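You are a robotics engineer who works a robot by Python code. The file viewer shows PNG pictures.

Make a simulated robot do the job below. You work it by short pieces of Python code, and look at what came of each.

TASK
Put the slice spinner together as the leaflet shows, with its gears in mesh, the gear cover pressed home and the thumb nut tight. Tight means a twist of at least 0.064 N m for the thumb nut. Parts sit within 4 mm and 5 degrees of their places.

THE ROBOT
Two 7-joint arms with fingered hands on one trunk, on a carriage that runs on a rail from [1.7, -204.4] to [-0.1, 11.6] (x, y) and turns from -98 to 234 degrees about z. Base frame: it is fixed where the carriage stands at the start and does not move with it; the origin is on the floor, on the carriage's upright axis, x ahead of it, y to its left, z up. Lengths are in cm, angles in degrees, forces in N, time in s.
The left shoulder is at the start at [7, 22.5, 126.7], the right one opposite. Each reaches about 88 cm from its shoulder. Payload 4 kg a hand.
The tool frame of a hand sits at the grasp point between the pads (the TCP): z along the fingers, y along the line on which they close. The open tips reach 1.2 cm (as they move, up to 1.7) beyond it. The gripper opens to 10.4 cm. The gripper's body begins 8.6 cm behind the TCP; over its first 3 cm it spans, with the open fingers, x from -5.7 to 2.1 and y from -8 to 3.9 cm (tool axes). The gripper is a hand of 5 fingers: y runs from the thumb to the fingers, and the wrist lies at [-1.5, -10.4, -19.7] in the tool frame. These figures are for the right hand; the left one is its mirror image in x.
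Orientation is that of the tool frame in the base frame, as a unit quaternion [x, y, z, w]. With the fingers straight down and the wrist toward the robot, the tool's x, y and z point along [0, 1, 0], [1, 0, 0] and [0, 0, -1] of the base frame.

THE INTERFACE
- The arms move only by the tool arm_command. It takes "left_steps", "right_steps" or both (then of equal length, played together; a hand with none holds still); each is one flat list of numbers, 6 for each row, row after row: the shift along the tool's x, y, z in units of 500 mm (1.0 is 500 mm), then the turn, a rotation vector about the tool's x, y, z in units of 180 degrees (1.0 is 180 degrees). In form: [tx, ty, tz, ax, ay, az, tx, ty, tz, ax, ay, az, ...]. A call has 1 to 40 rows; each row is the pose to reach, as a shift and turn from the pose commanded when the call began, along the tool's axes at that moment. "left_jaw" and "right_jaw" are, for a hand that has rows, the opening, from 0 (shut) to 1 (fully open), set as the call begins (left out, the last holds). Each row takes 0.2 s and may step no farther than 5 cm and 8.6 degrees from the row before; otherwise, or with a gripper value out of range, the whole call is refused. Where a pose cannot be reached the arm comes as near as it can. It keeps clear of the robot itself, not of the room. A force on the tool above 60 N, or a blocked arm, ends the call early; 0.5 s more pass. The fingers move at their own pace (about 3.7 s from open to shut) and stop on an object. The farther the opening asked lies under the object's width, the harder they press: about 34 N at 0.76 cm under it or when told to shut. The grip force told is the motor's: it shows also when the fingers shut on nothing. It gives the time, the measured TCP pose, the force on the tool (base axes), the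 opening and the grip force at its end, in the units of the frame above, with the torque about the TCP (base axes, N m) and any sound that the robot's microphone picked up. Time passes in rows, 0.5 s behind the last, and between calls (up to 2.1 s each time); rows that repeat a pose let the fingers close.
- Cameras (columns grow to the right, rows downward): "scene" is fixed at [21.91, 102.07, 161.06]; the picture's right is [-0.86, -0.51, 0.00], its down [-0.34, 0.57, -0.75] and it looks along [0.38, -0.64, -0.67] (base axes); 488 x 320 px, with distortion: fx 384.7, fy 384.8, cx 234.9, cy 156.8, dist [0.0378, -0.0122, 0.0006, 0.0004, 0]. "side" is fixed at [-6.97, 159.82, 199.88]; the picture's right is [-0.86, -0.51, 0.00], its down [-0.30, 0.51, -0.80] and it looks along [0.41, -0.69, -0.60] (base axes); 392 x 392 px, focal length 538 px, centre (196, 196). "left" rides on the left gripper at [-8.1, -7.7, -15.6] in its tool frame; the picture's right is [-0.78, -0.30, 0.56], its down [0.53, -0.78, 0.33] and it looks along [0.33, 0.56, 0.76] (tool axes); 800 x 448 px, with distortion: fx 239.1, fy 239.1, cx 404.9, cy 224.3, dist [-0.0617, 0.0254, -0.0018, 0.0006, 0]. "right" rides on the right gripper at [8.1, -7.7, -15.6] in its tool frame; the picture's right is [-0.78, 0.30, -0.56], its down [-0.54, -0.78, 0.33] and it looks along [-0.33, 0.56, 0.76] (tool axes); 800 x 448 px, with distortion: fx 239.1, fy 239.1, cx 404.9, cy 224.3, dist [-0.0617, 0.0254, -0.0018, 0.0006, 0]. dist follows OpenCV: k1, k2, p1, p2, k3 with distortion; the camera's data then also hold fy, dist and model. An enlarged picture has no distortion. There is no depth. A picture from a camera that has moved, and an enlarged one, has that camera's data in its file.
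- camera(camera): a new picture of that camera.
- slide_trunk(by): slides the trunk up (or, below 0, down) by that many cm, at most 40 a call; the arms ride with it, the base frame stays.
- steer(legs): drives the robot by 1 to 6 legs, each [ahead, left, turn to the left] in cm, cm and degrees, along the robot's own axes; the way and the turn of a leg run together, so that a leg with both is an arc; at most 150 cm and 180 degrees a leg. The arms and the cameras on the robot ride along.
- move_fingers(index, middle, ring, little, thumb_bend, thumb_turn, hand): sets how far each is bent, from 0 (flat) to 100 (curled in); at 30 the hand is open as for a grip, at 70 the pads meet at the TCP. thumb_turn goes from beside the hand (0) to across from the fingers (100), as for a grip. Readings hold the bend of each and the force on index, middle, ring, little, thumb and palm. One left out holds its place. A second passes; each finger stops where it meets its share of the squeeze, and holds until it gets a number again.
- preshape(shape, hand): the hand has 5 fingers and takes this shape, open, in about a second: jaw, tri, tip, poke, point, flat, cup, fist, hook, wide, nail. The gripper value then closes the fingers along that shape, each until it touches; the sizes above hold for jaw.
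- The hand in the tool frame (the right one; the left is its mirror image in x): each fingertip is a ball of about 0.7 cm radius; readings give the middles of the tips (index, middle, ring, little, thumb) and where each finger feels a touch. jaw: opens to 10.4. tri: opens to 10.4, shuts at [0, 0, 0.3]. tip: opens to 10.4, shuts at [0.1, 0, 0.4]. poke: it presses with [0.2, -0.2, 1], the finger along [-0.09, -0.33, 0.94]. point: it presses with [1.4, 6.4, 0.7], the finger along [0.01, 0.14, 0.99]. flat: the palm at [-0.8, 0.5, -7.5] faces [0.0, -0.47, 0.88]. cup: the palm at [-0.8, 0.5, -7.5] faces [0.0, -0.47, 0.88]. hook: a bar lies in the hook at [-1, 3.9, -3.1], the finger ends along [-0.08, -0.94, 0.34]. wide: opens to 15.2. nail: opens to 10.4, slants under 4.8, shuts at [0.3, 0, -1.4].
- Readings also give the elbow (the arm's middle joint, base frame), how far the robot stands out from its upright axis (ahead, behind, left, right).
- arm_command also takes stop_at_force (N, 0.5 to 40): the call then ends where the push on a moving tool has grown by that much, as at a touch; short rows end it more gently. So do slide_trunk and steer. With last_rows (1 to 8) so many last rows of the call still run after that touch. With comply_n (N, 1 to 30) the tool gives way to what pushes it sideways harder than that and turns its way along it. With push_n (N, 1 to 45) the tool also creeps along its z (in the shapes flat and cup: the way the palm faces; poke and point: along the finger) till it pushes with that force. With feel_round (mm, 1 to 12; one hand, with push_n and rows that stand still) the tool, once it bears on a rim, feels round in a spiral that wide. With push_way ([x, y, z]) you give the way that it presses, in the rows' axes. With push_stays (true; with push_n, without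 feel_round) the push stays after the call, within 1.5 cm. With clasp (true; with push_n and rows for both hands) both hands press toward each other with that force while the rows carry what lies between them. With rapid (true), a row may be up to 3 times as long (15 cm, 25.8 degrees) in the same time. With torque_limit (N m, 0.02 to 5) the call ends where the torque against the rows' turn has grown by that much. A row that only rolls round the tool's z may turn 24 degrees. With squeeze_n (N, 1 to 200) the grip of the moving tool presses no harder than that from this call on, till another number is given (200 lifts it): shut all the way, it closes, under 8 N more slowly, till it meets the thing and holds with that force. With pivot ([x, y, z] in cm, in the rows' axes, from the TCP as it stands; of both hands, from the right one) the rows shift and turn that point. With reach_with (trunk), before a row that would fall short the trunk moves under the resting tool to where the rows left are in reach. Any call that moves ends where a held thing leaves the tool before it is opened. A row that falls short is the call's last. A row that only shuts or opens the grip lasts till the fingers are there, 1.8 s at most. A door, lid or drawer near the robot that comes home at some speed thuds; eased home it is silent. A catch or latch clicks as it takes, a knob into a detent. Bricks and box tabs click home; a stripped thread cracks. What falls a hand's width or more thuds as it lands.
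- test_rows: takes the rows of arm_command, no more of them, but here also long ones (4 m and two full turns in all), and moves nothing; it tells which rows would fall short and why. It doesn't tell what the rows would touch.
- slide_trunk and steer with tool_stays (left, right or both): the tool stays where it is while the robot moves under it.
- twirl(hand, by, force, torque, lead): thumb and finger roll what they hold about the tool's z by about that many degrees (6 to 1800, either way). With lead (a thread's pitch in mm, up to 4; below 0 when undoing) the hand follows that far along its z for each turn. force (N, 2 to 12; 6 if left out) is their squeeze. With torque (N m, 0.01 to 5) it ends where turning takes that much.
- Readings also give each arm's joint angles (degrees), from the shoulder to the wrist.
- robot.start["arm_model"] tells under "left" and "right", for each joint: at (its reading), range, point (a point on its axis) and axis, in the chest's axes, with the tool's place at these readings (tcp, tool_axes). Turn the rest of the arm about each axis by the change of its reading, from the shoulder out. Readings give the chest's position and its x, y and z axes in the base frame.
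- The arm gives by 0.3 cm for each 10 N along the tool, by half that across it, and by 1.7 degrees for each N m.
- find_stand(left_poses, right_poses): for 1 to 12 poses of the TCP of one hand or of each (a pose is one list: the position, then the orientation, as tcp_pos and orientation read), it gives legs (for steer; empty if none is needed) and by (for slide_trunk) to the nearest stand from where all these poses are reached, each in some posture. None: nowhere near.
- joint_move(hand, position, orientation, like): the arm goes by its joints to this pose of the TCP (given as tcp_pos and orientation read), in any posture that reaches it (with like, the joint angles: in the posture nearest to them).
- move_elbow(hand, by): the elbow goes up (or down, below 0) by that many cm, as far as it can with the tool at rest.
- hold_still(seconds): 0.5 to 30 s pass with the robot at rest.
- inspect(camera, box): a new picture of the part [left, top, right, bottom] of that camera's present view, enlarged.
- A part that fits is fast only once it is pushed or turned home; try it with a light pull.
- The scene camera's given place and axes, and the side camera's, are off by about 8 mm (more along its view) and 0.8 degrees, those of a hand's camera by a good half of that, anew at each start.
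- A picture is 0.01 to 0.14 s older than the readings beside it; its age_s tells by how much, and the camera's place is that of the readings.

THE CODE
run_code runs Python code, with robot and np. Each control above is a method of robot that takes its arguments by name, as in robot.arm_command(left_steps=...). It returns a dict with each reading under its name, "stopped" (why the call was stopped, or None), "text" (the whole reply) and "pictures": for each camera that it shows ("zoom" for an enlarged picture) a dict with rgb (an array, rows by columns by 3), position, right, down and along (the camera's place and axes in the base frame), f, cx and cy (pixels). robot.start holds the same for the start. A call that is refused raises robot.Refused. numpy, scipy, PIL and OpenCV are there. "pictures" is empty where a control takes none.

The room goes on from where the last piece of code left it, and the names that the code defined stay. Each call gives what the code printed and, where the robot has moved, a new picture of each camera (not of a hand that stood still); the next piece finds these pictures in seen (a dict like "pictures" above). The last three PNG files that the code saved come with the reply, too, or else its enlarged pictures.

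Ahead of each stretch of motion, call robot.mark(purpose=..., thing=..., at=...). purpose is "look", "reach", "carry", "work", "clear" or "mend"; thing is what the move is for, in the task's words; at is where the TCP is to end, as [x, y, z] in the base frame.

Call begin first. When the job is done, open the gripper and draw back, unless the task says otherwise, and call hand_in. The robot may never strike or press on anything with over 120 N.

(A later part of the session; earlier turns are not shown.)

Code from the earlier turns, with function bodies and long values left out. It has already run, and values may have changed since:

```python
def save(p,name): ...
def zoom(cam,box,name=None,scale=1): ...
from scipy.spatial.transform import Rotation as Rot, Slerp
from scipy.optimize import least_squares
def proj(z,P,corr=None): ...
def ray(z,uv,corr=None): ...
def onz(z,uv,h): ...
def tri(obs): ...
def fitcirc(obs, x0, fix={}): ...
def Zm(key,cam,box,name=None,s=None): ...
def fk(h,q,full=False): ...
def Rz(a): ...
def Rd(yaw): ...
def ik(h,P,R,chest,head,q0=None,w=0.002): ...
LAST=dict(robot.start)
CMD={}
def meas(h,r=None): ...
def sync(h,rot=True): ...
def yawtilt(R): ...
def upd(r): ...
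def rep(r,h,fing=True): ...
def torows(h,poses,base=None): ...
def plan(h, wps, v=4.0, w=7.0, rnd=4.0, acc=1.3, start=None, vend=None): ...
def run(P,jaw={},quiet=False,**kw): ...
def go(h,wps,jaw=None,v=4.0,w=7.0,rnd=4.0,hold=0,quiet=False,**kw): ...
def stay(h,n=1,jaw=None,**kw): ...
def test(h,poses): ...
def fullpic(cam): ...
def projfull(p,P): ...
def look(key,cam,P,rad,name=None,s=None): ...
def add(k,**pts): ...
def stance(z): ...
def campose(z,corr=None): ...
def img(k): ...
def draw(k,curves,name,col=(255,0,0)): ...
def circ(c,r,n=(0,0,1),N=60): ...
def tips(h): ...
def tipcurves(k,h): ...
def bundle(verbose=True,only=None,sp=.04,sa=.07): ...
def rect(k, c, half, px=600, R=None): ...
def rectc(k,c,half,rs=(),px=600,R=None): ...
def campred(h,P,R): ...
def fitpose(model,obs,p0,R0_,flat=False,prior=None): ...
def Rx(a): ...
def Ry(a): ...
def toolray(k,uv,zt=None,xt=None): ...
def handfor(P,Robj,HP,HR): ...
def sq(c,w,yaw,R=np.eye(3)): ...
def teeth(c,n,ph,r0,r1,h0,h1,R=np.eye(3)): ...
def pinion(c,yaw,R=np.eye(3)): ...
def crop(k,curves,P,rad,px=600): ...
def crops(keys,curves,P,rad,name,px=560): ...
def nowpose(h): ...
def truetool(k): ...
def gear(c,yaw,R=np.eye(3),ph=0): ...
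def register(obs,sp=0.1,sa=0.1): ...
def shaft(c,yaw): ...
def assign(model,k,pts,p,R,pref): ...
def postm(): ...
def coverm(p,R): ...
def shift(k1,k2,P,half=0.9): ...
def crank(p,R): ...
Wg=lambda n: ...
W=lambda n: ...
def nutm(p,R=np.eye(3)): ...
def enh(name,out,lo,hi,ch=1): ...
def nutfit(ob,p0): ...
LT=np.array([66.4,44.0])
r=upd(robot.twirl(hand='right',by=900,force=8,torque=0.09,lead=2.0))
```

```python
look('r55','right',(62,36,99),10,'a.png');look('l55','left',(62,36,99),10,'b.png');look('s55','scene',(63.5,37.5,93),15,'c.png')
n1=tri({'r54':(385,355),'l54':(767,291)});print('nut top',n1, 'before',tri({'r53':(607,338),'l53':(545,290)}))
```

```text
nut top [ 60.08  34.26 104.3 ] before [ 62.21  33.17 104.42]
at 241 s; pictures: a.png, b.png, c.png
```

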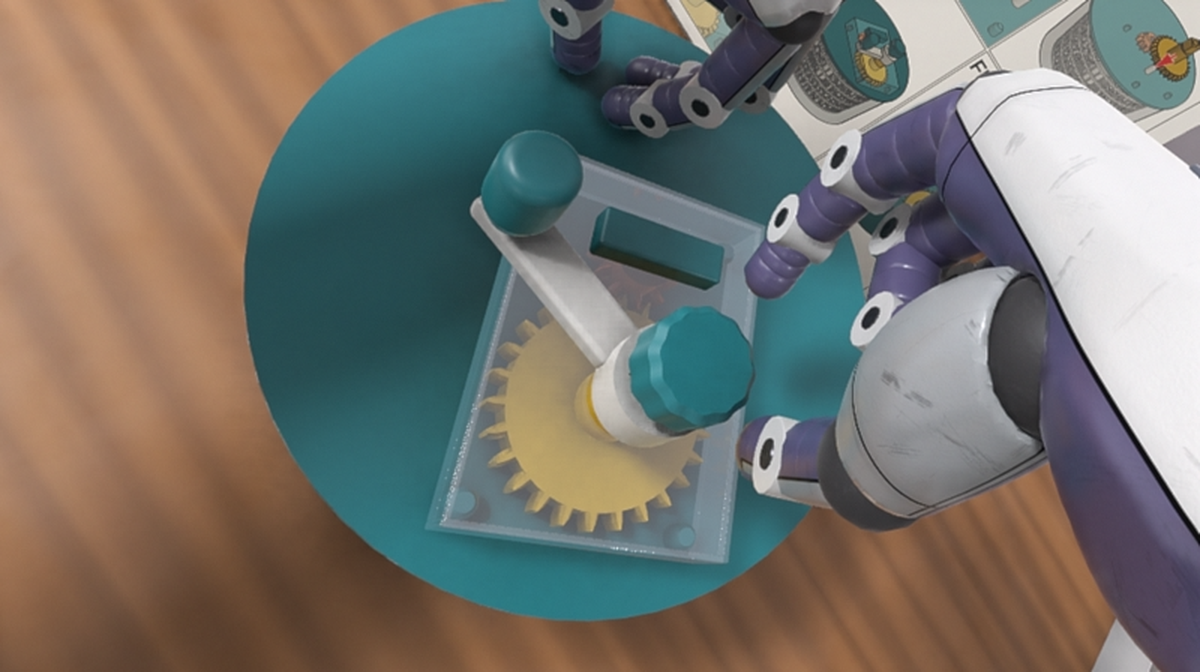

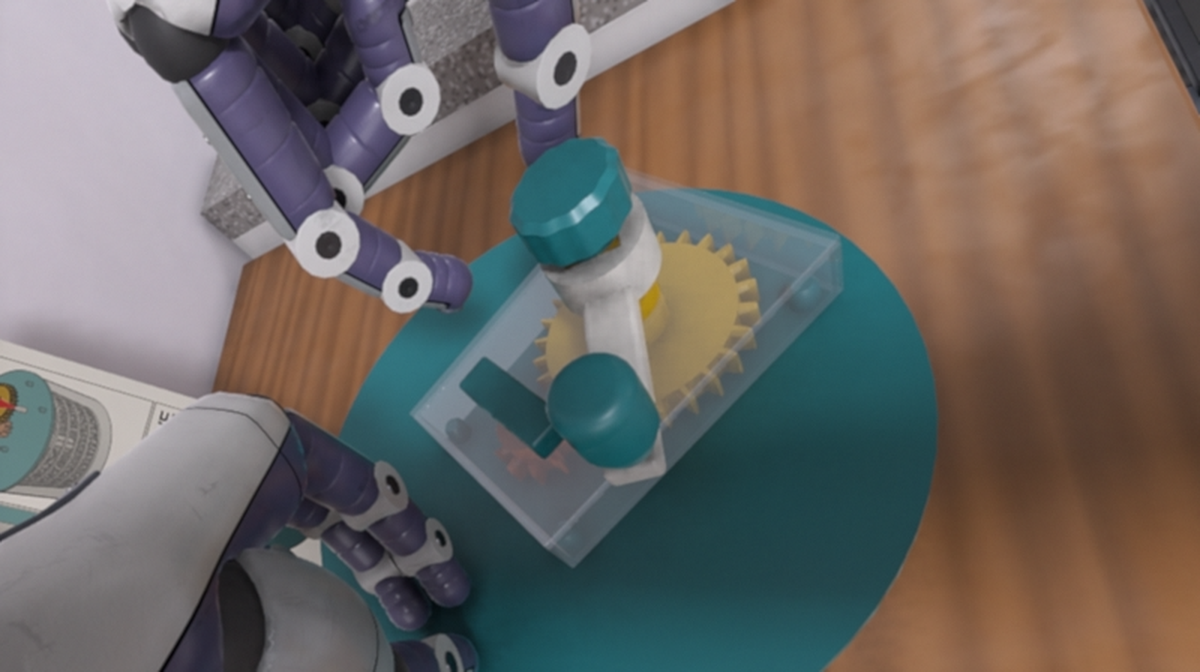

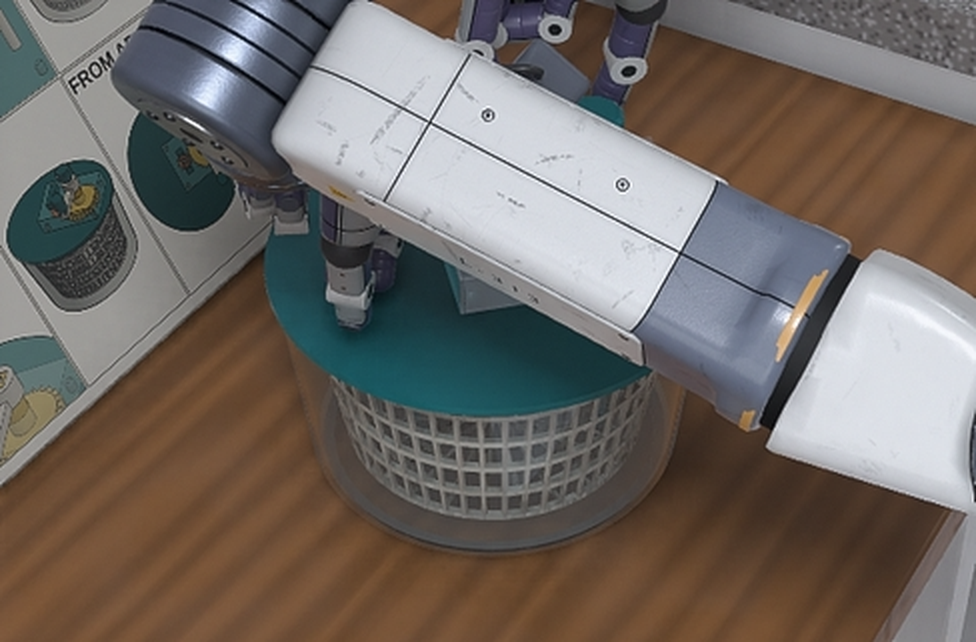

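```python
look('l56','left',n1-[0,0,1.2],2.0,'a.png');look('r56','right',n1-[0,0,1.0],2.2,'b.png')
for k,cs in {'l52':[(592,532),(717,452)],'l53':[(597,533),(721,452)],'l54':[(781,530),(928,466)]}.items():
    c=onz(k,np.array(cs),102.36);d=c[1]-c[0];m=c.mean(0);n=np.array([-d[1],d[0],0]);
    if n[1]>0:n=-n
    print(k,c.round(2),np.linalg.norm(d),m+n/2,np.degrees(np.arctan2(d[1],d[0])))
enh('a.png','a2.png',50,140)
```

```text
l52 [[ 62.68  34.27 102.36]
 [ 61.27  33.84 102.36]] 1.475881962018535 [ 62.19  33.35 102.36] -163.34500255985634
l53 [[ 62.63  34.29 102.36]
 [ 61.24  33.85 102.36]] 1.4635989502683808 [ 62.15  33.37 102.36] -162.4487789619021
l54 [[ 60.59  35.18 102.36]
 [ 59.14  35.05 102.36]] 1.4496254934781556 [ 59.93  34.39 102.36] -174.99501049536335
at 241 s; pictures: a.png, b.png, a2.png
```

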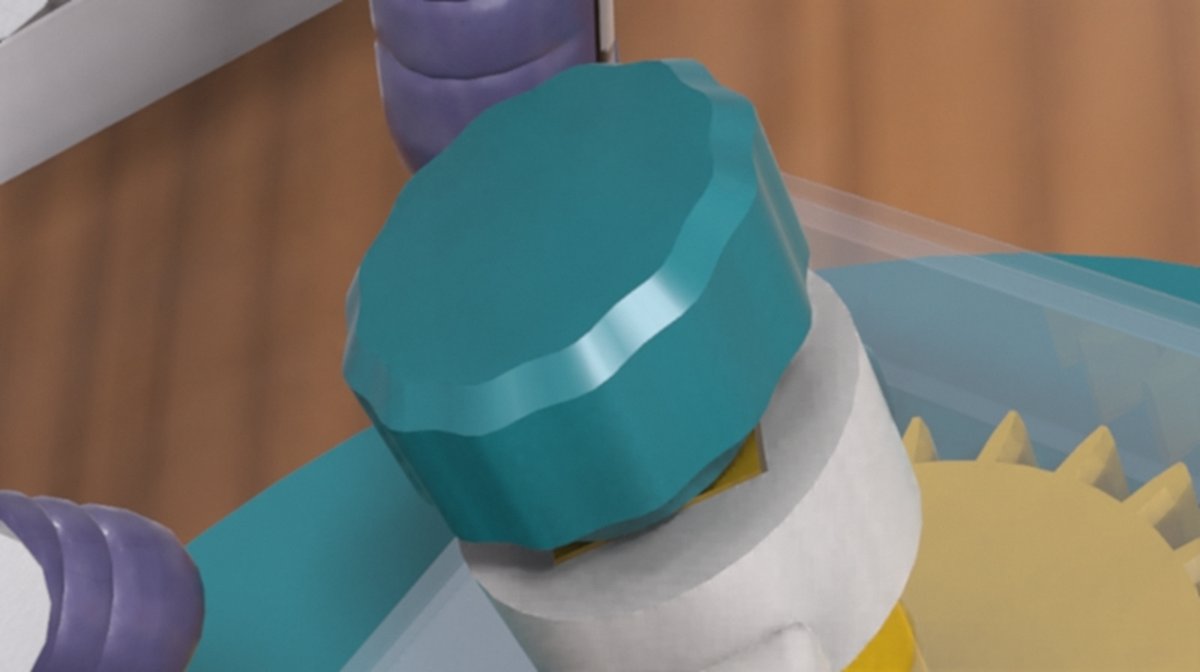

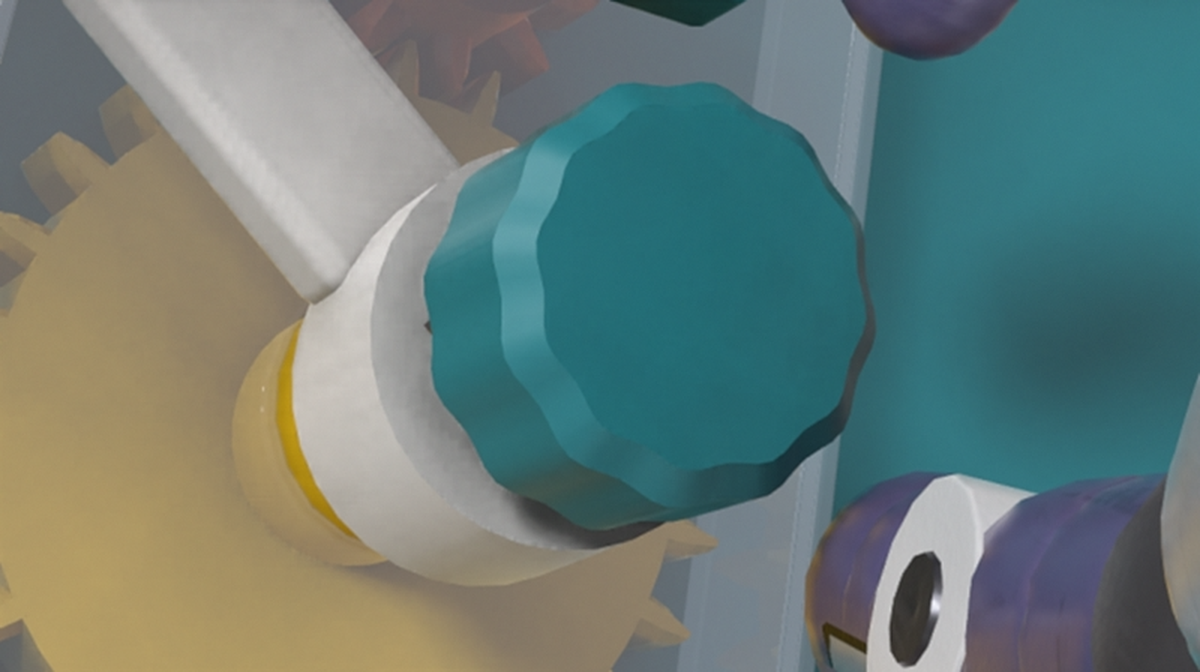

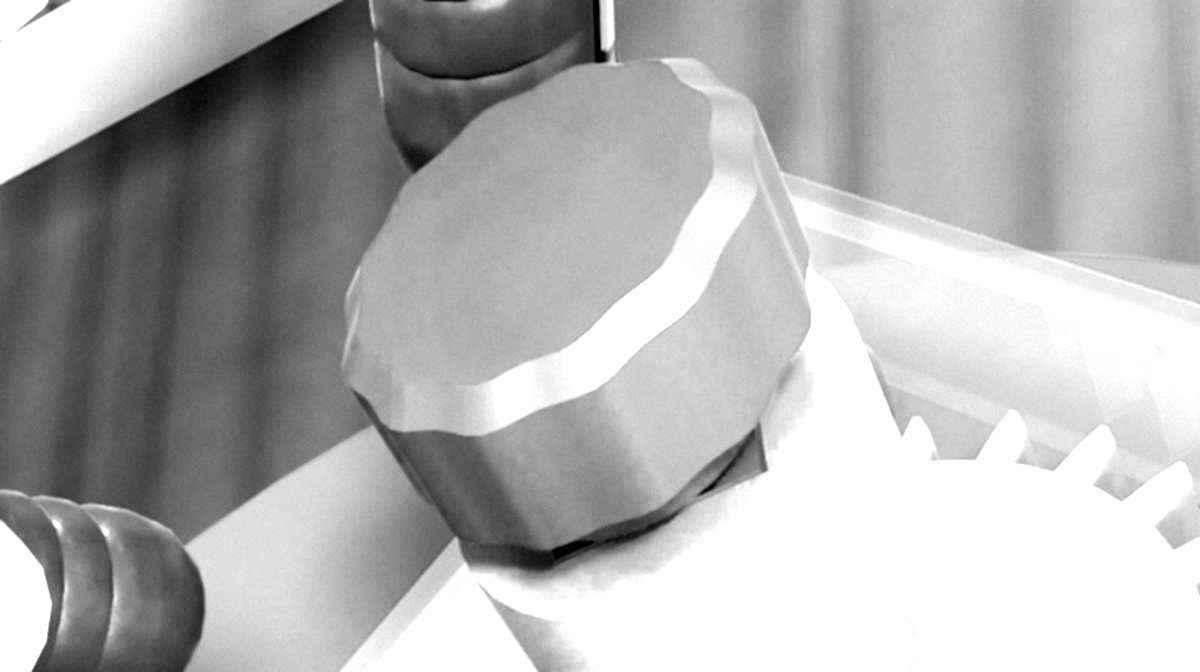

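```python
c=onz('l56',np.array([(554,563),(768,470)]),102.36);d=c[1]-c[0];n=np.array([-d[1],d[0],0]);n=-n if n[1]>0 else n;ax=c.mean(0)+n/2;print(ax)
for k,axy,uv in [('l52',(62.19,33.35),(531,275)),('l53',(62.15,33.37),(545,290)),('l56',ax[:2],(536,222))]:
    s=least_squares(lambda z:proj(k,(*axy,z[0]))-uv,[104.4]);print(k,s.x,s.fun)
ob={'r56':{0:[(632,111),(570,153),(537,237),(546,335),(597,420),(685,469),(769,463),(835,410),(866,325)],
           1:[(616,85),(535,139),(494,243),(505,360),(568,457),(665,507),(765,496),(841,433),(875,333),(700,83)],2:[(425,280),(434,385),(492,477),(576,526)]},
    'l56':{0:[(474,385),(401,381),(710,97),(714,170),(659,270),(566,348),(661,60),(585,65)],1:[(343,378),(388,429),(480,436),(591,391),(697,299),(756,193),(752,102),(691,59)],2:[(548,550),(460,540),(811,322)]}}
def nutfit(ob,p0):
    def res(x):
        R=Rot.from_rotvec(np.radians([x[3],x[4],0])).as_matrix()@Rz(x[5]);a=np.radians(15+30*np.arange(12));o=[]
        for k,d in ob.items():
            for lv,pts in d.items():
                r=[x[6],x[7],x[7]][lv];z=[0,x[8],x[9]][lv]
                U=proj(k,x[:3]+np.c_[r*np.cos(a),r*np.sin(a),np.full(12,z)]@R.T)
                for q in pts: o.append(U[np.argmin(np.linalg.norm(U-q,axis=1))]-q)
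        return np.concatenate(o)
    r=min([least_squares(res,[*p0,0,0,y,1.23,1.43,-.2,-1.32],loss='soft_l1',f_scale=2) for y in(-10,0,10)],key=lambda r:r.cost);x=r.x
    R=Rot.from_rotvec(np.radians([x[3],x[4],0])).as_matrix()
    print(x,np.abs(r.fun).max(),'lean',np.degrees(R[:2,2]));return x
x=nutfit(ob,n1)
x=nutfit({'r56':ob['r56']},n1)
print('right only on z',onz('r56',np.array([(699,288)]),104.33),'tool',truetool('r56')[0],meas('right')[0])
print('r53 only on z',onz('r53',np.array([(607,338)]),104.53),'tool',truetool('r53')[0])
```

```text
[ 59.93  34.37 102.36]
l52 [104.75] [-2.33  1.48]
l53 [104.56] [-2.89  1.84]
l56 [104.34] [ 2.57 -1.33]
[ 60.19  34.31 104.42  -1.26   1.     0.91   1.22   1.41  -0.21  -1.34] 38.15932395229436 lean [1.   1.26]
[ 59.69  34.42 105.35  -0.2    0.57   0.33   1.15   1.34  -0.19  -1.21] 14.123919932114063 lean [0.57 0.2 ]
right only on z [[ 60.22  34.28 104.33]] tool [ 62.38  33.25 103.71] [ 62.39  33.41 103.91]
r53 only on z [[ 62.12  33.19 104.53]] tool [ 62.07  33.12 104.31]
at 241 s; pictures: none, as the robot has not moved
```

```python
sync('left',rot=False);sync('right',rot=False)
pL,RL=CMD['left']
robot.mark(purpose='mend',thing='hold the lid down',at=list(map(float,pL)))
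piv=np.array([0,-1.4,1.2])
def tl(a):
    R=RL@Rx(a);return (pL+RL@piv-R@piv,R)
r=run({'left':[tl(a) for a in(0.8,1.6,2.2,2.5,2.5,2.5)]},push_n=14,push_stays=True)
look('r57','right',(60.2,34.3,103.3),2.2,'b.png')
print(CMD['right'][0],yawtilt(CMD['right'][1]))
```

```text
t 242.8 stop: None | left [66.47 43.69 98.66] (np.float64(-62.7), array([-0.79,  1.81])) F [1.5, 0.1, 11.9] M [0.02, -0.01, 0.06] gap 0.96 grip 0.1
  ff [6.2, 2.0, 0.0, 0.1, 4.8, 0.1] bend [69.0, 67.0, 95.0, 96.0, 66.0, 100.0] tips [[-0.76, 0.89, 0.31], [0.88, 1.04, 0.27], [2.43, -0.69, -5.58], [3.57, -0.77, -6.2], [0.0, -1.31, 0.33]] 
  q [59.0, 27.1, -24.2, 50.3, 67.2, -88.1, -62.9] elbow [31.84, 50.11, 112.45] chest [-0.16, 10.99, 126.82]
  extra {'left_mean force': [2.2, -0.28, 13.73], 'left_still pressing with': 14, 'left_touch': [[-0.5, 1.16, 1.12], [1.33, 0.87, 1.07], None, None, [-0.35, -1.75, 1.19]], 'right_mean force': [-0.22, 0.01, 0.14], "left joints allow a turn about the tool's z of": [20.0, -100.0]}
[ 62.39  33.41 103.91] (np.float64(30.0), array([0., 0.]))
at 243 s; pictures: scene, right, left, side, b.png
```

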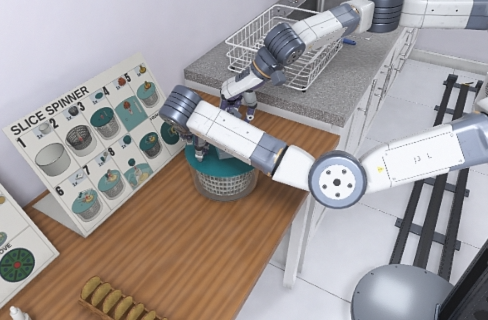

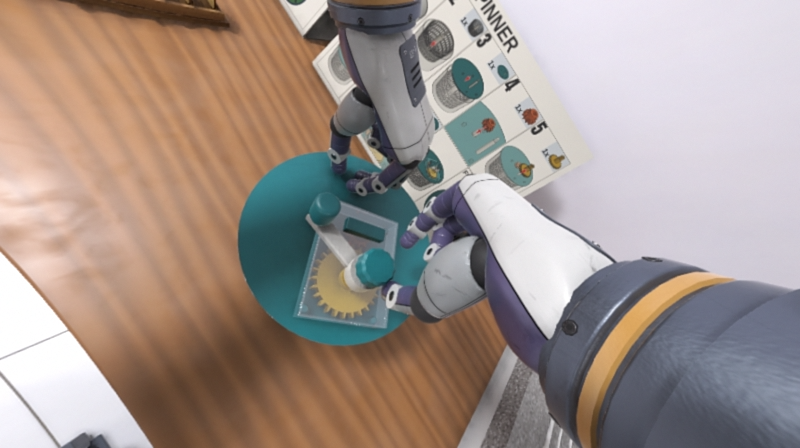

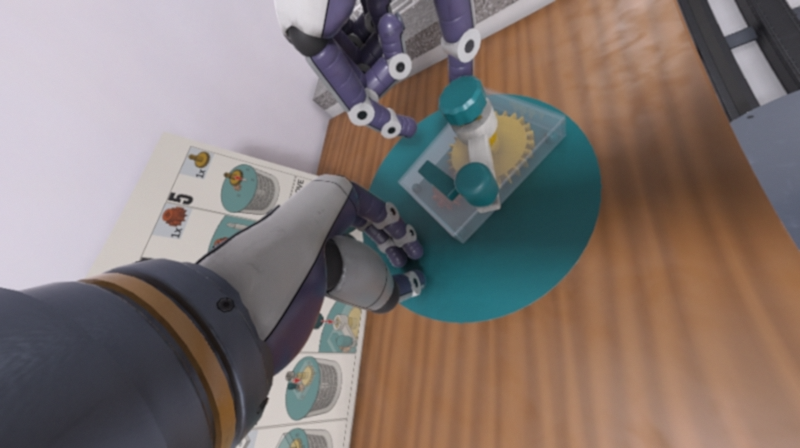

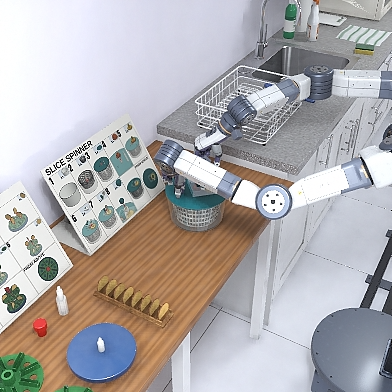

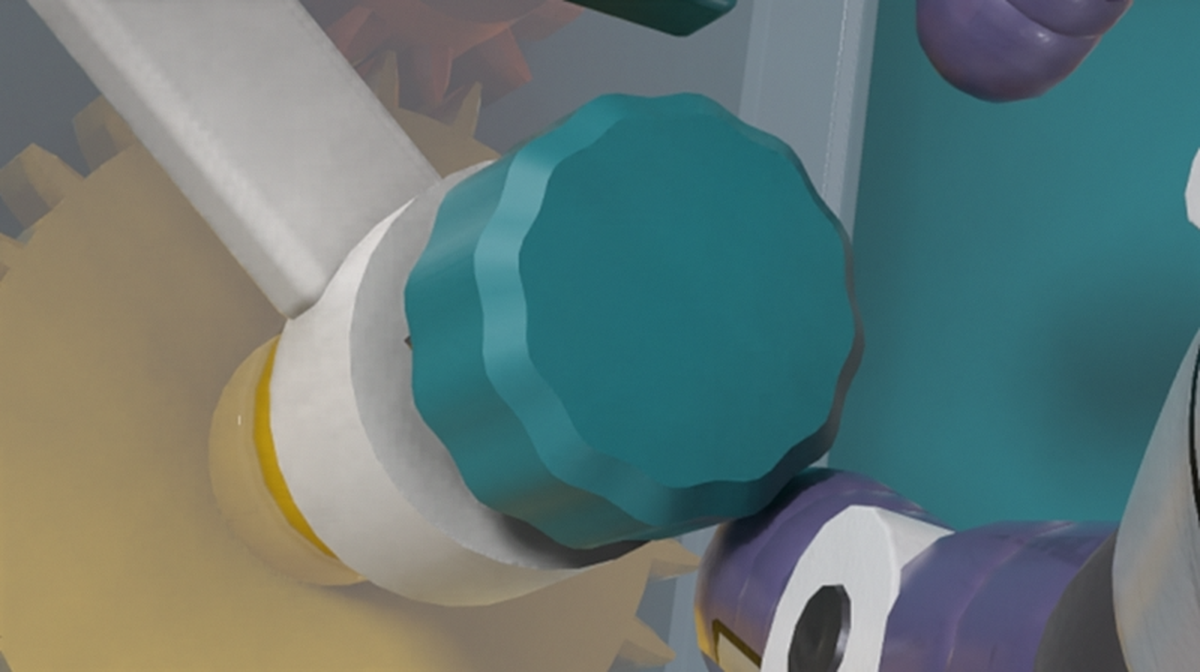

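```python
pt,Rt=truetool('r57');nn=onz('r57',np.array([(685,303)]),104.33)[0];rel=Rt.T@(nn-pt);print(nn,pt,rel,LAST['right_fingertips'])
p0,R0_=CMD['right']
def at(dx,dy,dz=0): return (p0+R0_@np.array([dx,dy,-dz]),R0_)
dx,dy=1.95,-1.2
robot.mark(purpose='mend',thing='thumb nut',at=list(map(float,at(dx,dy,0.08)[0])))
r=run({'right':[at(0,-0.3),at(0.1,-0.75,.03),at(0.5,-1.1,.06),at(1.1,dy,.08),at(1.65,dy,.08),at(dx,dy,.08)]},{'right':0.42},stop_at_force=4)
look('r58','right',(60.2,34.3,103.6),3,'b.png');look('l58','left',(60.1,34.3,103.6),3.5,'a.png')
```

```text
[ 60.21  34.27 104.33] [ 62.35  33.25 103.71] [ 1.96 -1.35 -0.63] [[0.03, 2.29, 0.31], [-0.88, -0.45, -4.77], [-2.56, -0.72, -5.46], [-3.61, -0.84, -6.23], [0.04, -2.39, 0.26]]
t 244.5 stop: None | right [ 60.31  34.47 104.01] (np.float64(29.84), array([ 0.2 , -0.11])) F [0.8, -0.6, 0.0] M [-0.01, -0.02, -0.01] gap 4.34 grip 0.1
  ff [0.0, 0.1, 0.1, 0.0, 0.1, 0.0] bend [53.0, 93.0, 95.0, 96.0, 55.0, 100.0] tips [[0.03, 2.87, 0.43], [-0.88, -0.45, -4.77], [-2.56, -0.72, -5.46], [-3.61, -0.84, -6.23], [0.03, -2.96, 0.28]] 
  q [86.0, -9.2, -89.9, 60.7, -121.5, 62.8, -129.8] elbow [40.9, -2.11, 124.37] chest [-0.3, 10.94, 126.78]
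  extra {'left_still pressing with': 14, 'left_touch': [[-0.6, 1.22, 1.16], [1.21, 0.9, 1.15], None, None, None], "right joints allow a turn about the tool's z of": [30.0, -20.0]}
at 244 s; pictures: scene, right, side, b.png, a.png
```

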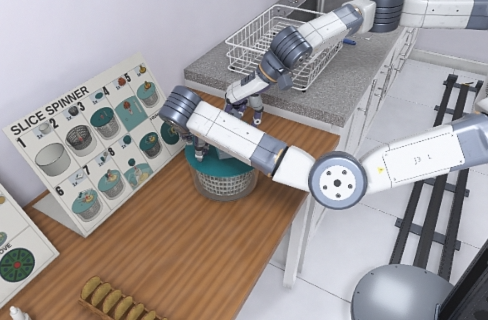

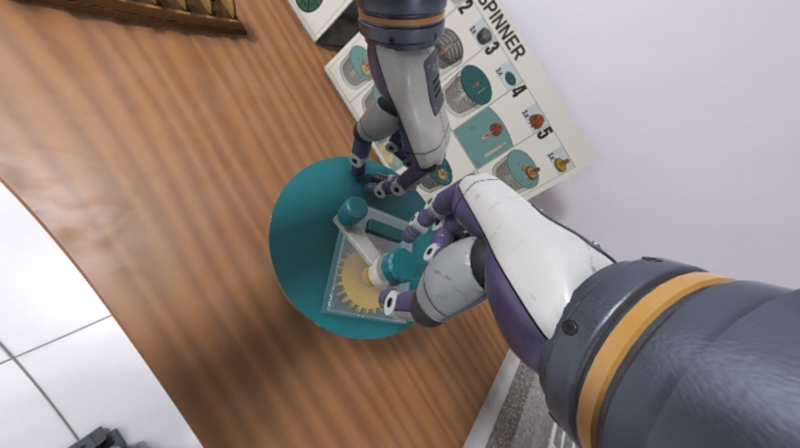

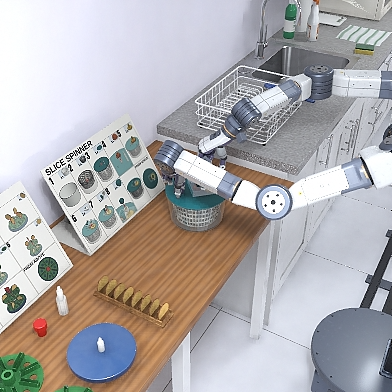

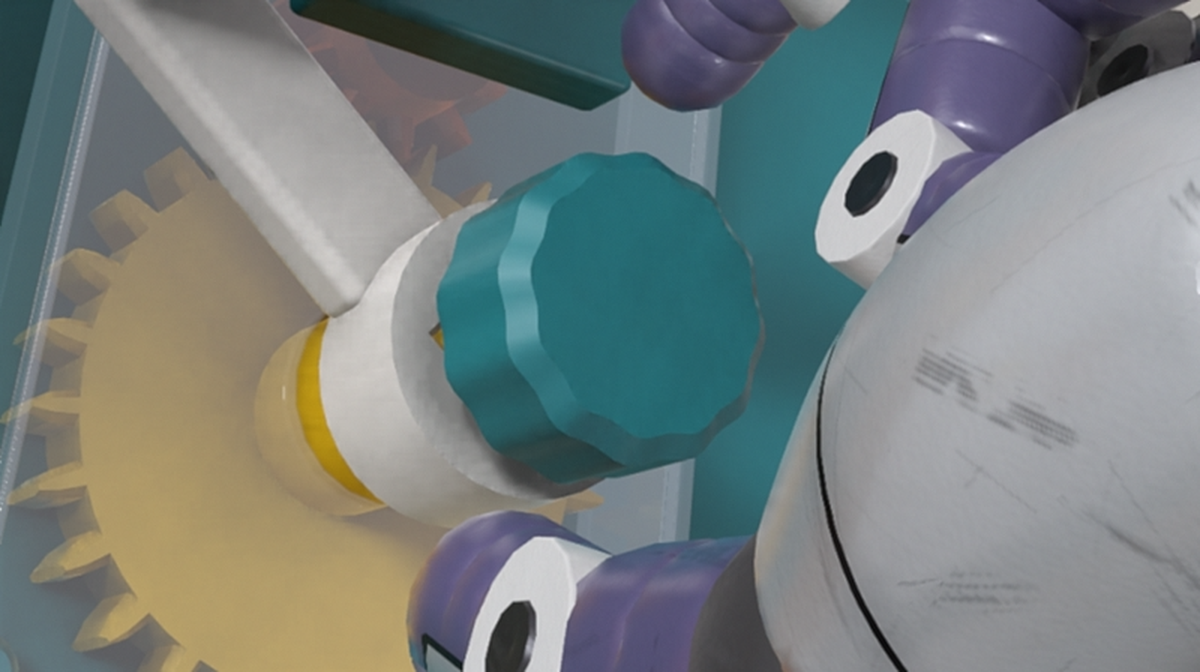

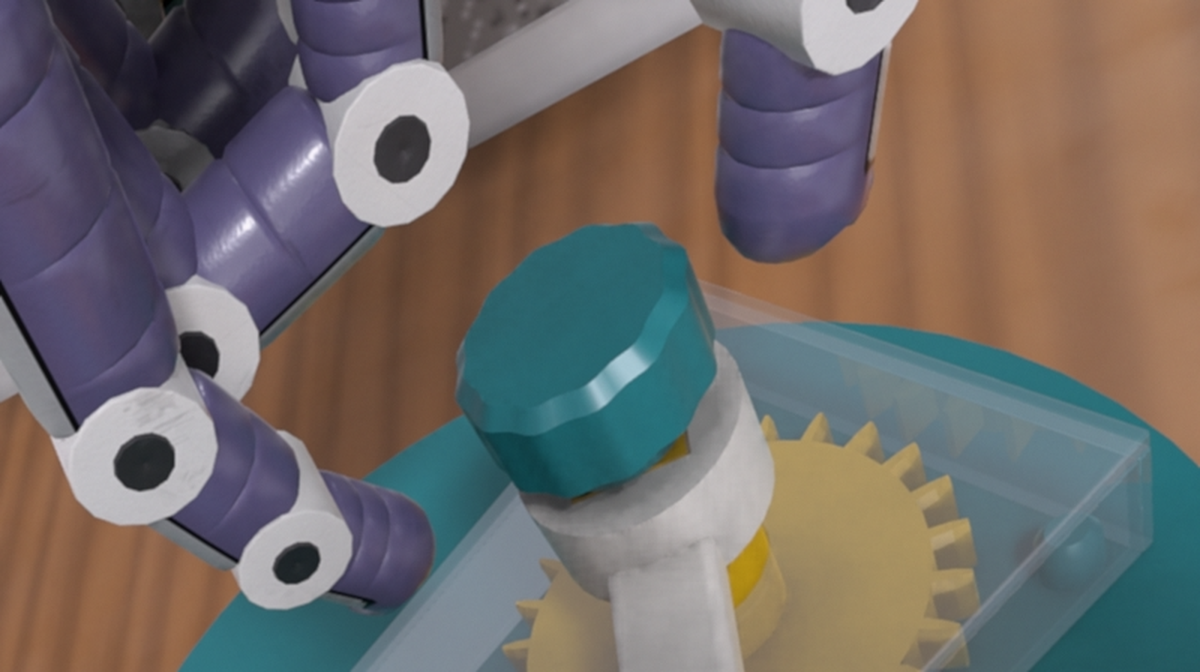

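```python
pt,Rt=truetool('r58');nn=onz('r58',np.array([(643,304)]),104.33)[0];rel=Rt.T@(nn-pt);print(nn,pt,'rel',rel)
p7,R7=truetool('r47');print('held before',R7.T@(onz('r47',np.array([(681,291)]),106.56)[0]-p7))
if abs(rel[0])<0.25 and abs(rel[1]+0.15)<0.25:
    r=stay('right',3,jaw=0.0,squeeze_n=12)
    look('r59','right',(60.2,34.3,103.6),3,'b.png');look('l59','left',(60.1,34.3,103.6),3.5,'a.png')
```

```text
[ 60.22  34.38 104.33] [ 60.27  34.47 103.91] rel [-0.05 -0.08 -0.42]
held before [ 0.06 -0.13 -0.4 ]
t 246.8 stop: None | right [ 60.3   34.46 103.99] (np.float64(29.84), array([ 0.2 , -0.11])) F [-0.5, 0.3, 0.3] M [0.02, 0.03, -0.01] gap 2.31 grip 12.0
  ff [11.0, 0.0, 0.0, 0.0, 11.5, 0.1] bend [63.0, 99.0, 100.0, 100.0, 59.0, 100.0] tips [[-0.01, 1.6, 0.43], [-0.75, -0.3, -5.6], [-2.5, -0.75, -6.41], [-3.62, -0.63, -6.87], [0.01, -2.12, 0.3]] 
  q [86.0, -9.2, -89.9, 60.7, -121.5, 62.8, -129.7] elbow [40.9, -2.11, 124.37] chest [-0.3, 10.94, 126.78]
  extra {'left_mean force': [0.55, 1.4, 13.96], 'left_still pressing with': 14, 'left_touch': [[-0.62, 1.28, 1.21], [1.27, 0.89, 1.18], None, None, None], 'right_mean force': [0.03, 0.06, 0.11], 'right_touch': [[-0.01, 1.12, 0.42], None, None, None, [-0.02, -1.68, 0.28]], "right joints allow a turn about the tool's z of": [30.0, -20.0]}
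at 247 s; pictures: scene, right, side, b.png, a.png
```

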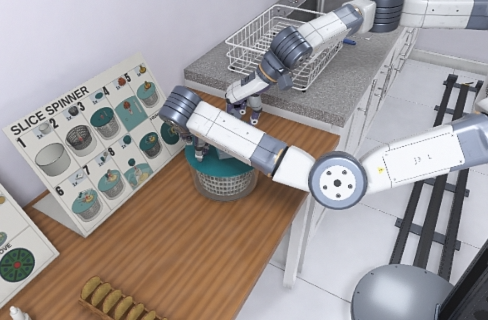

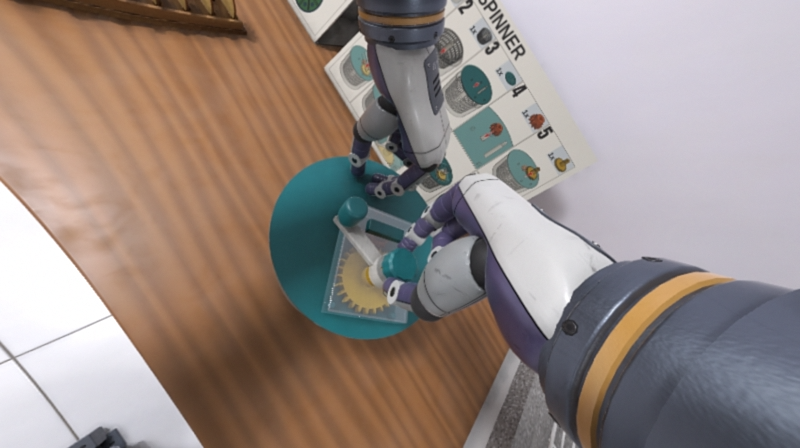

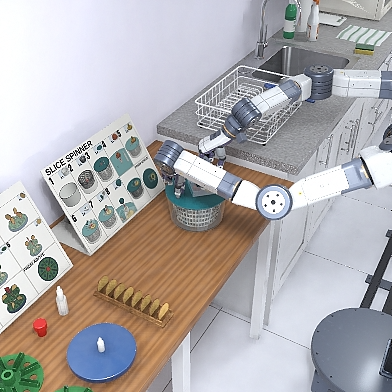

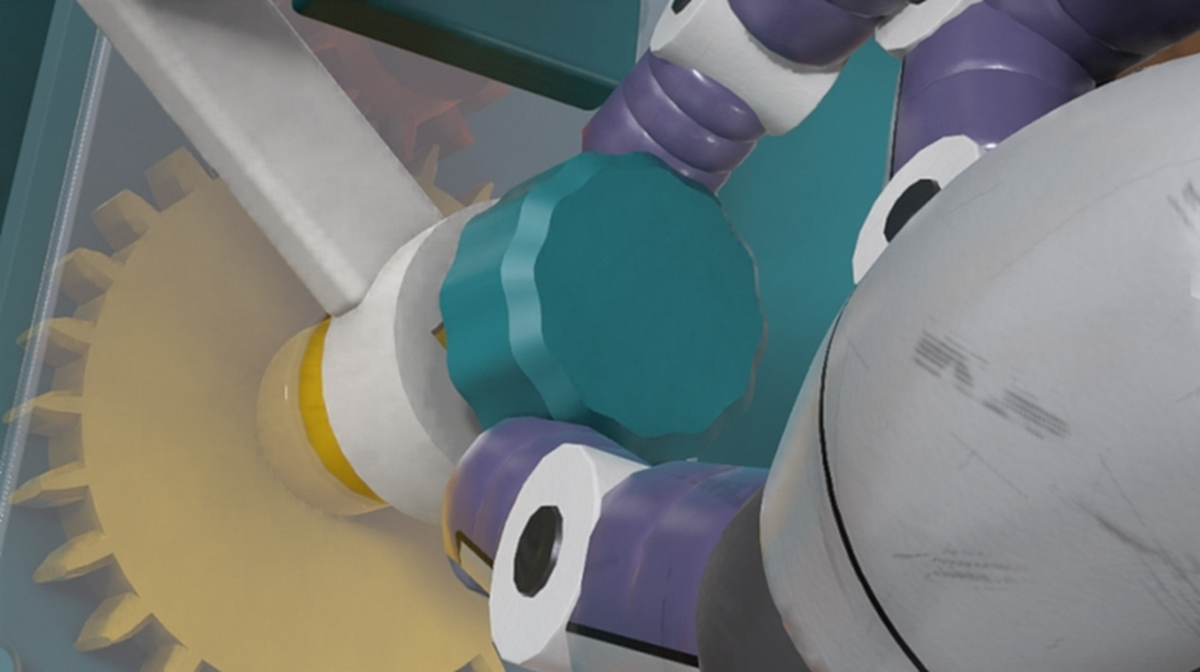

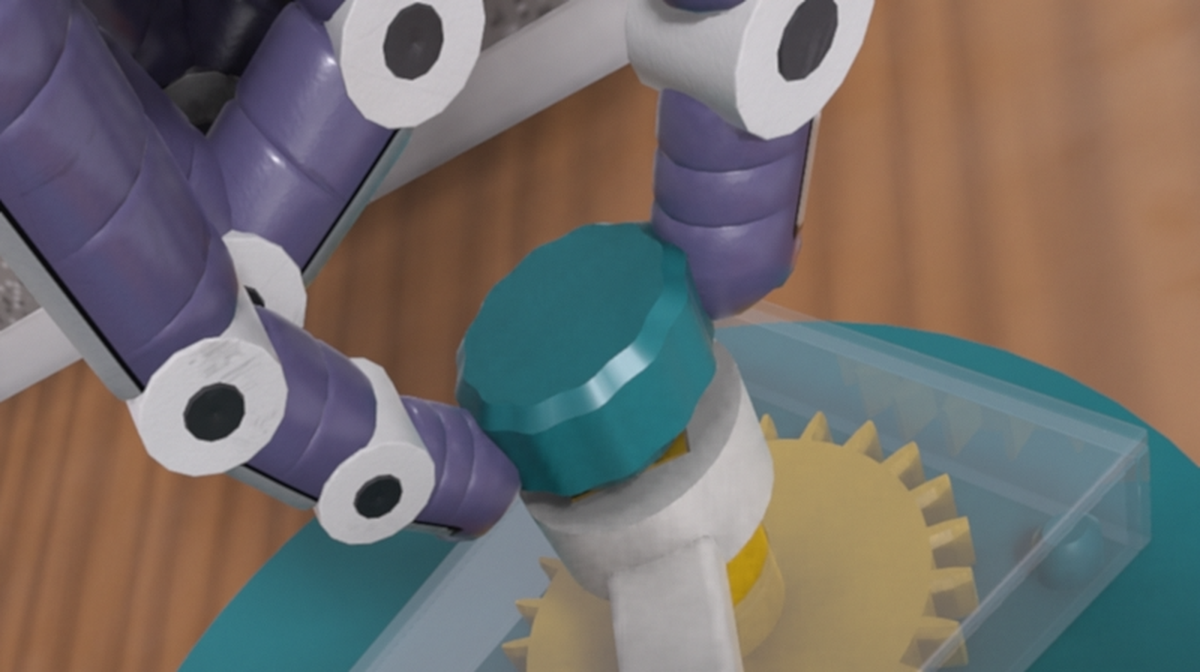

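```python
p0,R0_=CMD['right'];piv=np.array([-0.05,-0.12,0])
def tw(a):
    R=R0_@Rz(a);return (p0+R0_@piv-R@piv,R)
P=[tw(a) for a in np.arange(1.5,27.1,1.5)]
test('right',P)
robot.mark(purpose='work',thing='thumb nut',at=list(map(float,p0)))
r=run({'right':P},torque_limit=0.1);rep(r,'left',fing=False)
look('r60','right',(60.2,34.3,103.6),3,'b.png');look('l60','left',(60.1,34.3,103.6),3.5,'a.png')
```

```text
every row is in reach
right fingertips at the last pose, as now bent (base frame): [[61.9, 34.5, 103.5], [60.1, 33.6, 109.5], [59.8, 31.9, 110.3], [59.9, 30.7, 110.8], [58.2, 34.3, 103.6]]
t 250.9 stop: None | right [ 60.31  34.26 104.01] (np.float64(3.08), array([ 0.08, -0.08])) F [-0.1, -1.8, 1.3] M [-0.02, -0.02, 0.0] gap 2.03 grip 11.9
  ff [11.1, 0.1, 0.0, 0.0, 11.6, 0.1] bend [63.0, 100.0, 100.0, 100.0, 61.0, 100.0] tips [[0.09, 1.64, 0.44], [-0.72, -0.17, -5.84], [-2.53, -0.37, -6.59], [-3.72, -0.51, -6.96], [0.01, -2.12, 0.3]] 
  q [87.3, -16.7, -92.5, 54.3, -126.9, 76.4, -103.6] elbow [39.41, 2.21, 125.33] chest [-0.33, 10.9, 126.78]
  extra {'left_still pressing with': 14, 'left_touch': [[-0.71, 1.31, 1.25], [1.34, 0.89, 1.18], None, None, None], 'right_touch': [[0.08, 1.24, 0.41], None, None, None, [0.16, -1.47, 0.37]], "right joints allow a turn about the tool's z of": [10.0, -50.0]}
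t 250.9 stop: None | left [66.49 43.71 98.55] (np.float64(-62.7), array([-0.63,  1.62])) F [1.1, 0.3, 14.6] M [-0.18, -0.01, 0.01] gap 0.9 grip 0.1
  extra {'left_still pressing with': 14, 'left_touch': [[-0.71, 1.31, 1.25], [1.34, 0.89, 1.18], None, None, None], 'right_touch': [[0.08, 1.24, 0.41], None, None, None, [0.16, -1.47, 0.37]], "right joints allow a turn about the tool's z of": [10.0, -50.0]}
at 251 s; pictures: scene, right, side, b.png, a.png
```

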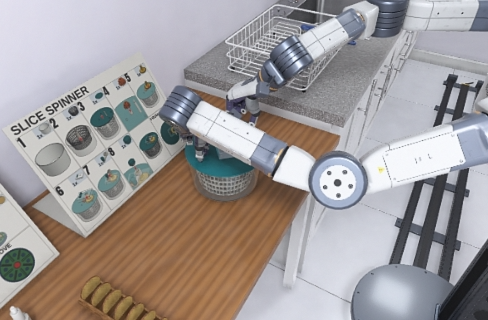

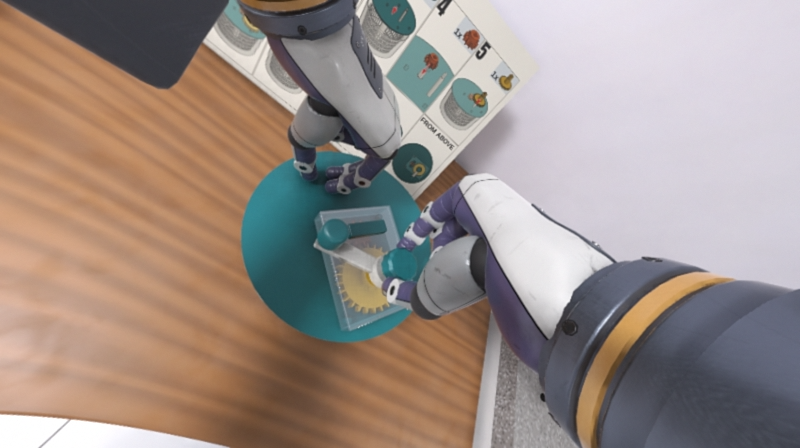

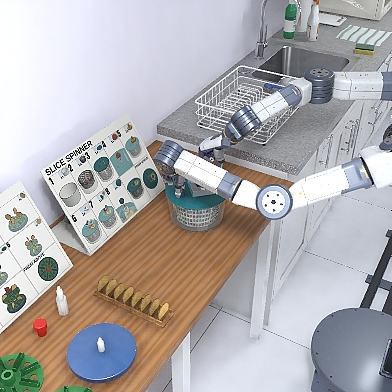

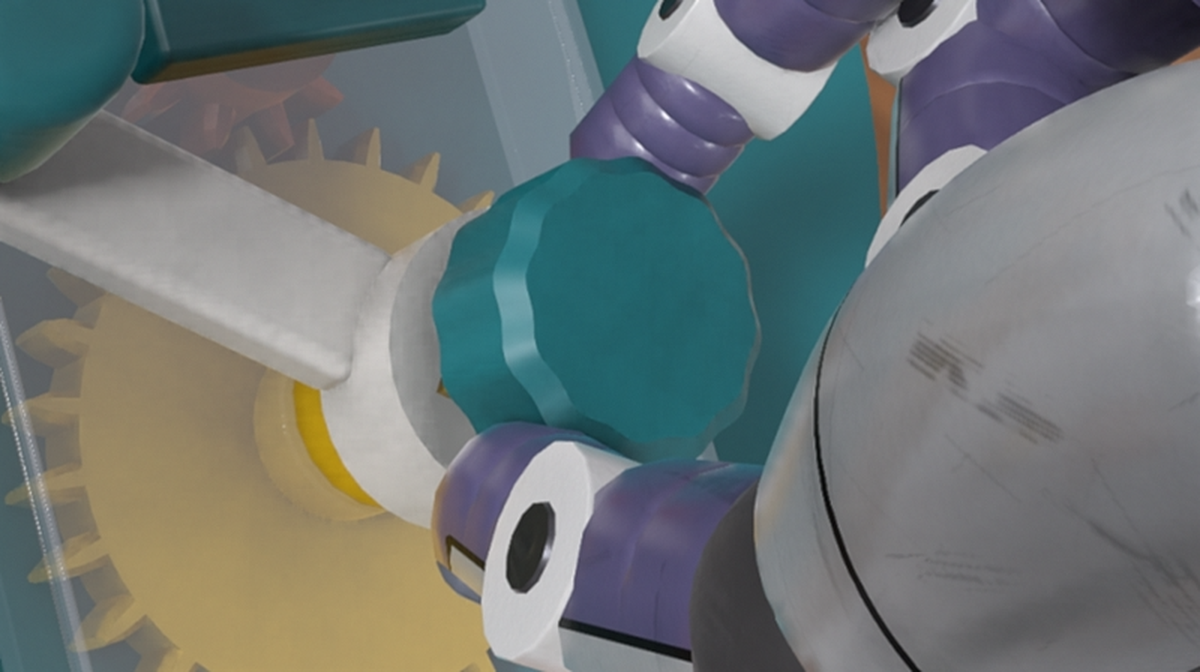

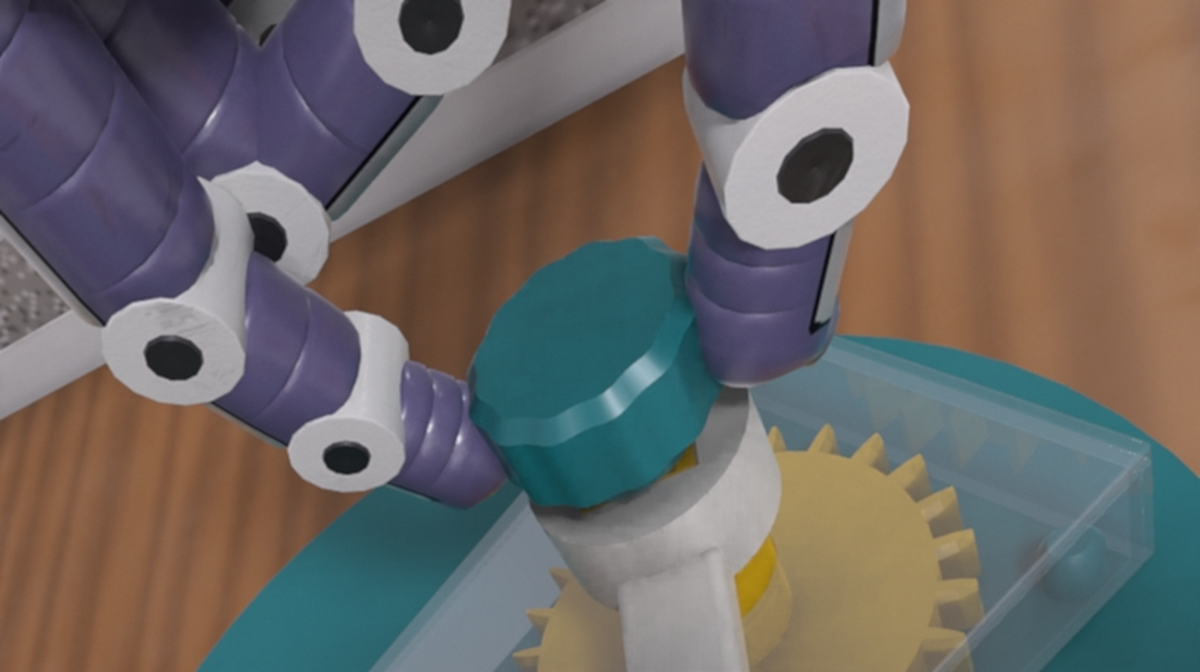

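```python
A0,A1=-18,27
def stroke(k,lim=0.095,step=2.25):
    a=np.degrees(Rot.from_matrix(R0_.T@CMD['right'][1]).as_rotvec()[2])
    run({'right':[CMD['right']]+[tw(a+(A0-a)*t) for t in(0.08,0.24,0.42,0.6,0.78,0.93,1)]},{'right':0.36},quiet=True)
    r=stay('right',1,jaw=0.0,squeeze_n=12)
    if min(r['right_finger forces'][0],r['right_finger forces'][4])<7: print('grip not firm');return r
    r=run({'right':[tw(a) for a in np.arange(A0+step,A1+.01,step)]},torque_limit=lim);rep(r,'left',fing=False)
    look('r%d'%k,'right',(60.2,34.3,103.6),3,'b.png');look('l%d'%k,'left',(60.1,34.3,103.6),3.5,'a.png')
    return r
test('right',[tw(a) for a in(20,12,4,-4,-11,-18)])
r=stroke(61)
```

```text
every row is in reach
right fingertips at the last pose, as now bent (base frame): [[61.2, 35.7, 103.5], [60.7, 33.8, 109.8], [61.9, 32.5, 110.5], [62.7, 31.6, 110.9], [58.8, 32.9, 103.6]]
t 255.9 stop: None | right [ 60.2   34.32 103.87] (np.float64(47.8), array([-0.11,  0.04])) F [-0.4, -0.4, 1.1] M [0.02, 0.01, -0.02] gap 2.04 grip 12.0
  ff [10.9, 0.0, 0.0, 0.1, 11.3, 0.0] bend [62.0, 97.0, 99.0, 100.0, 61.0, 100.0] tips [[0.1, 1.66, 0.41], [-0.78, -0.31, -5.26], [-2.44, -0.71, -6.08], [-3.58, -0.74, -6.7], [0.05, -2.01, 0.27]] 
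  q [83.8, -6.9, -86.5, 59.0, -112.1, 56.3, -154.7] elbow [41.16, -3.6, 123.52] chest [-0.41, 10.86, 127.07]
  extra {'left_mean force': [-0.58, 1.03, 14.05], 'left_still pressing with': 14, 'left_touch': [[-0.54, 1.26, 1.19], None, None, None, None], 'right_mean force': [-0.01, -0.03, 0.16], 'right_touch': [[0.06, 1.29, 0.45], None, None, None, [-0.03, -1.43, 0.34]], "right joints allow a turn about the tool's z of": [50.0, -10.0]}
t 260.4 stop: None | right [ 60.29  34.27 103.88] (np.float64(3.08), array([0.07, 0.25])) F [-2.6, -2.2, -0.6] M [-0.03, -0.05, -0.02] gap 2.03 grip 12.1
  ff [10.0, 0.1, 0.0, 0.0, 12.1, 0.0] bend [62.0, 100.0, 100.0, 100.0, 60.0, 100.0] tips [[0.15, 1.67, 0.4], [-0.82, -0.24, -5.94], [-2.55, -0.45, -6.45], [-3.7, -0.59, -7.05], [0.02, -2.12, 0.39]] 
  q [86.9, -16.6, -92.4, 54.2, -127.3, 76.1, -103.6] elbow [39.59, 2.15, 125.37] chest [-0.42, 10.85, 127.07]
  extra {'left_still pressing with': 14, 'left_touch': [[-0.61, 1.29, 1.24], None, None, None, None], 'right_touch': [[0.05, 1.23, 0.36], None, None, None, [-0.02, -1.59, 0.29]], "right joints allow a turn about the tool's z of": [10.0, -50.0]}
t 260.4 stop: None | left [66.52 43.71 98.55] (np.float64(-62.7), array([-0.63,  1.62])) F [-0.1, 2.6, 13.0] M [-0.16, -0.01, 0.01] gap 0.81 grip 0.0
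  extra {'left_still pressing with': 14, 'left_touch': [[-0.61, 1.29, 1.24], None, None, None, None], 'right_touch': [[0.05, 1.23, 0.36], None, None, None, [-0.02, -1.59, 0.29]], "right joints allow a turn about the tool's z of": [10.0, -50.0]}
at 260 s; pictures: scene, side, b.png, a.png
```

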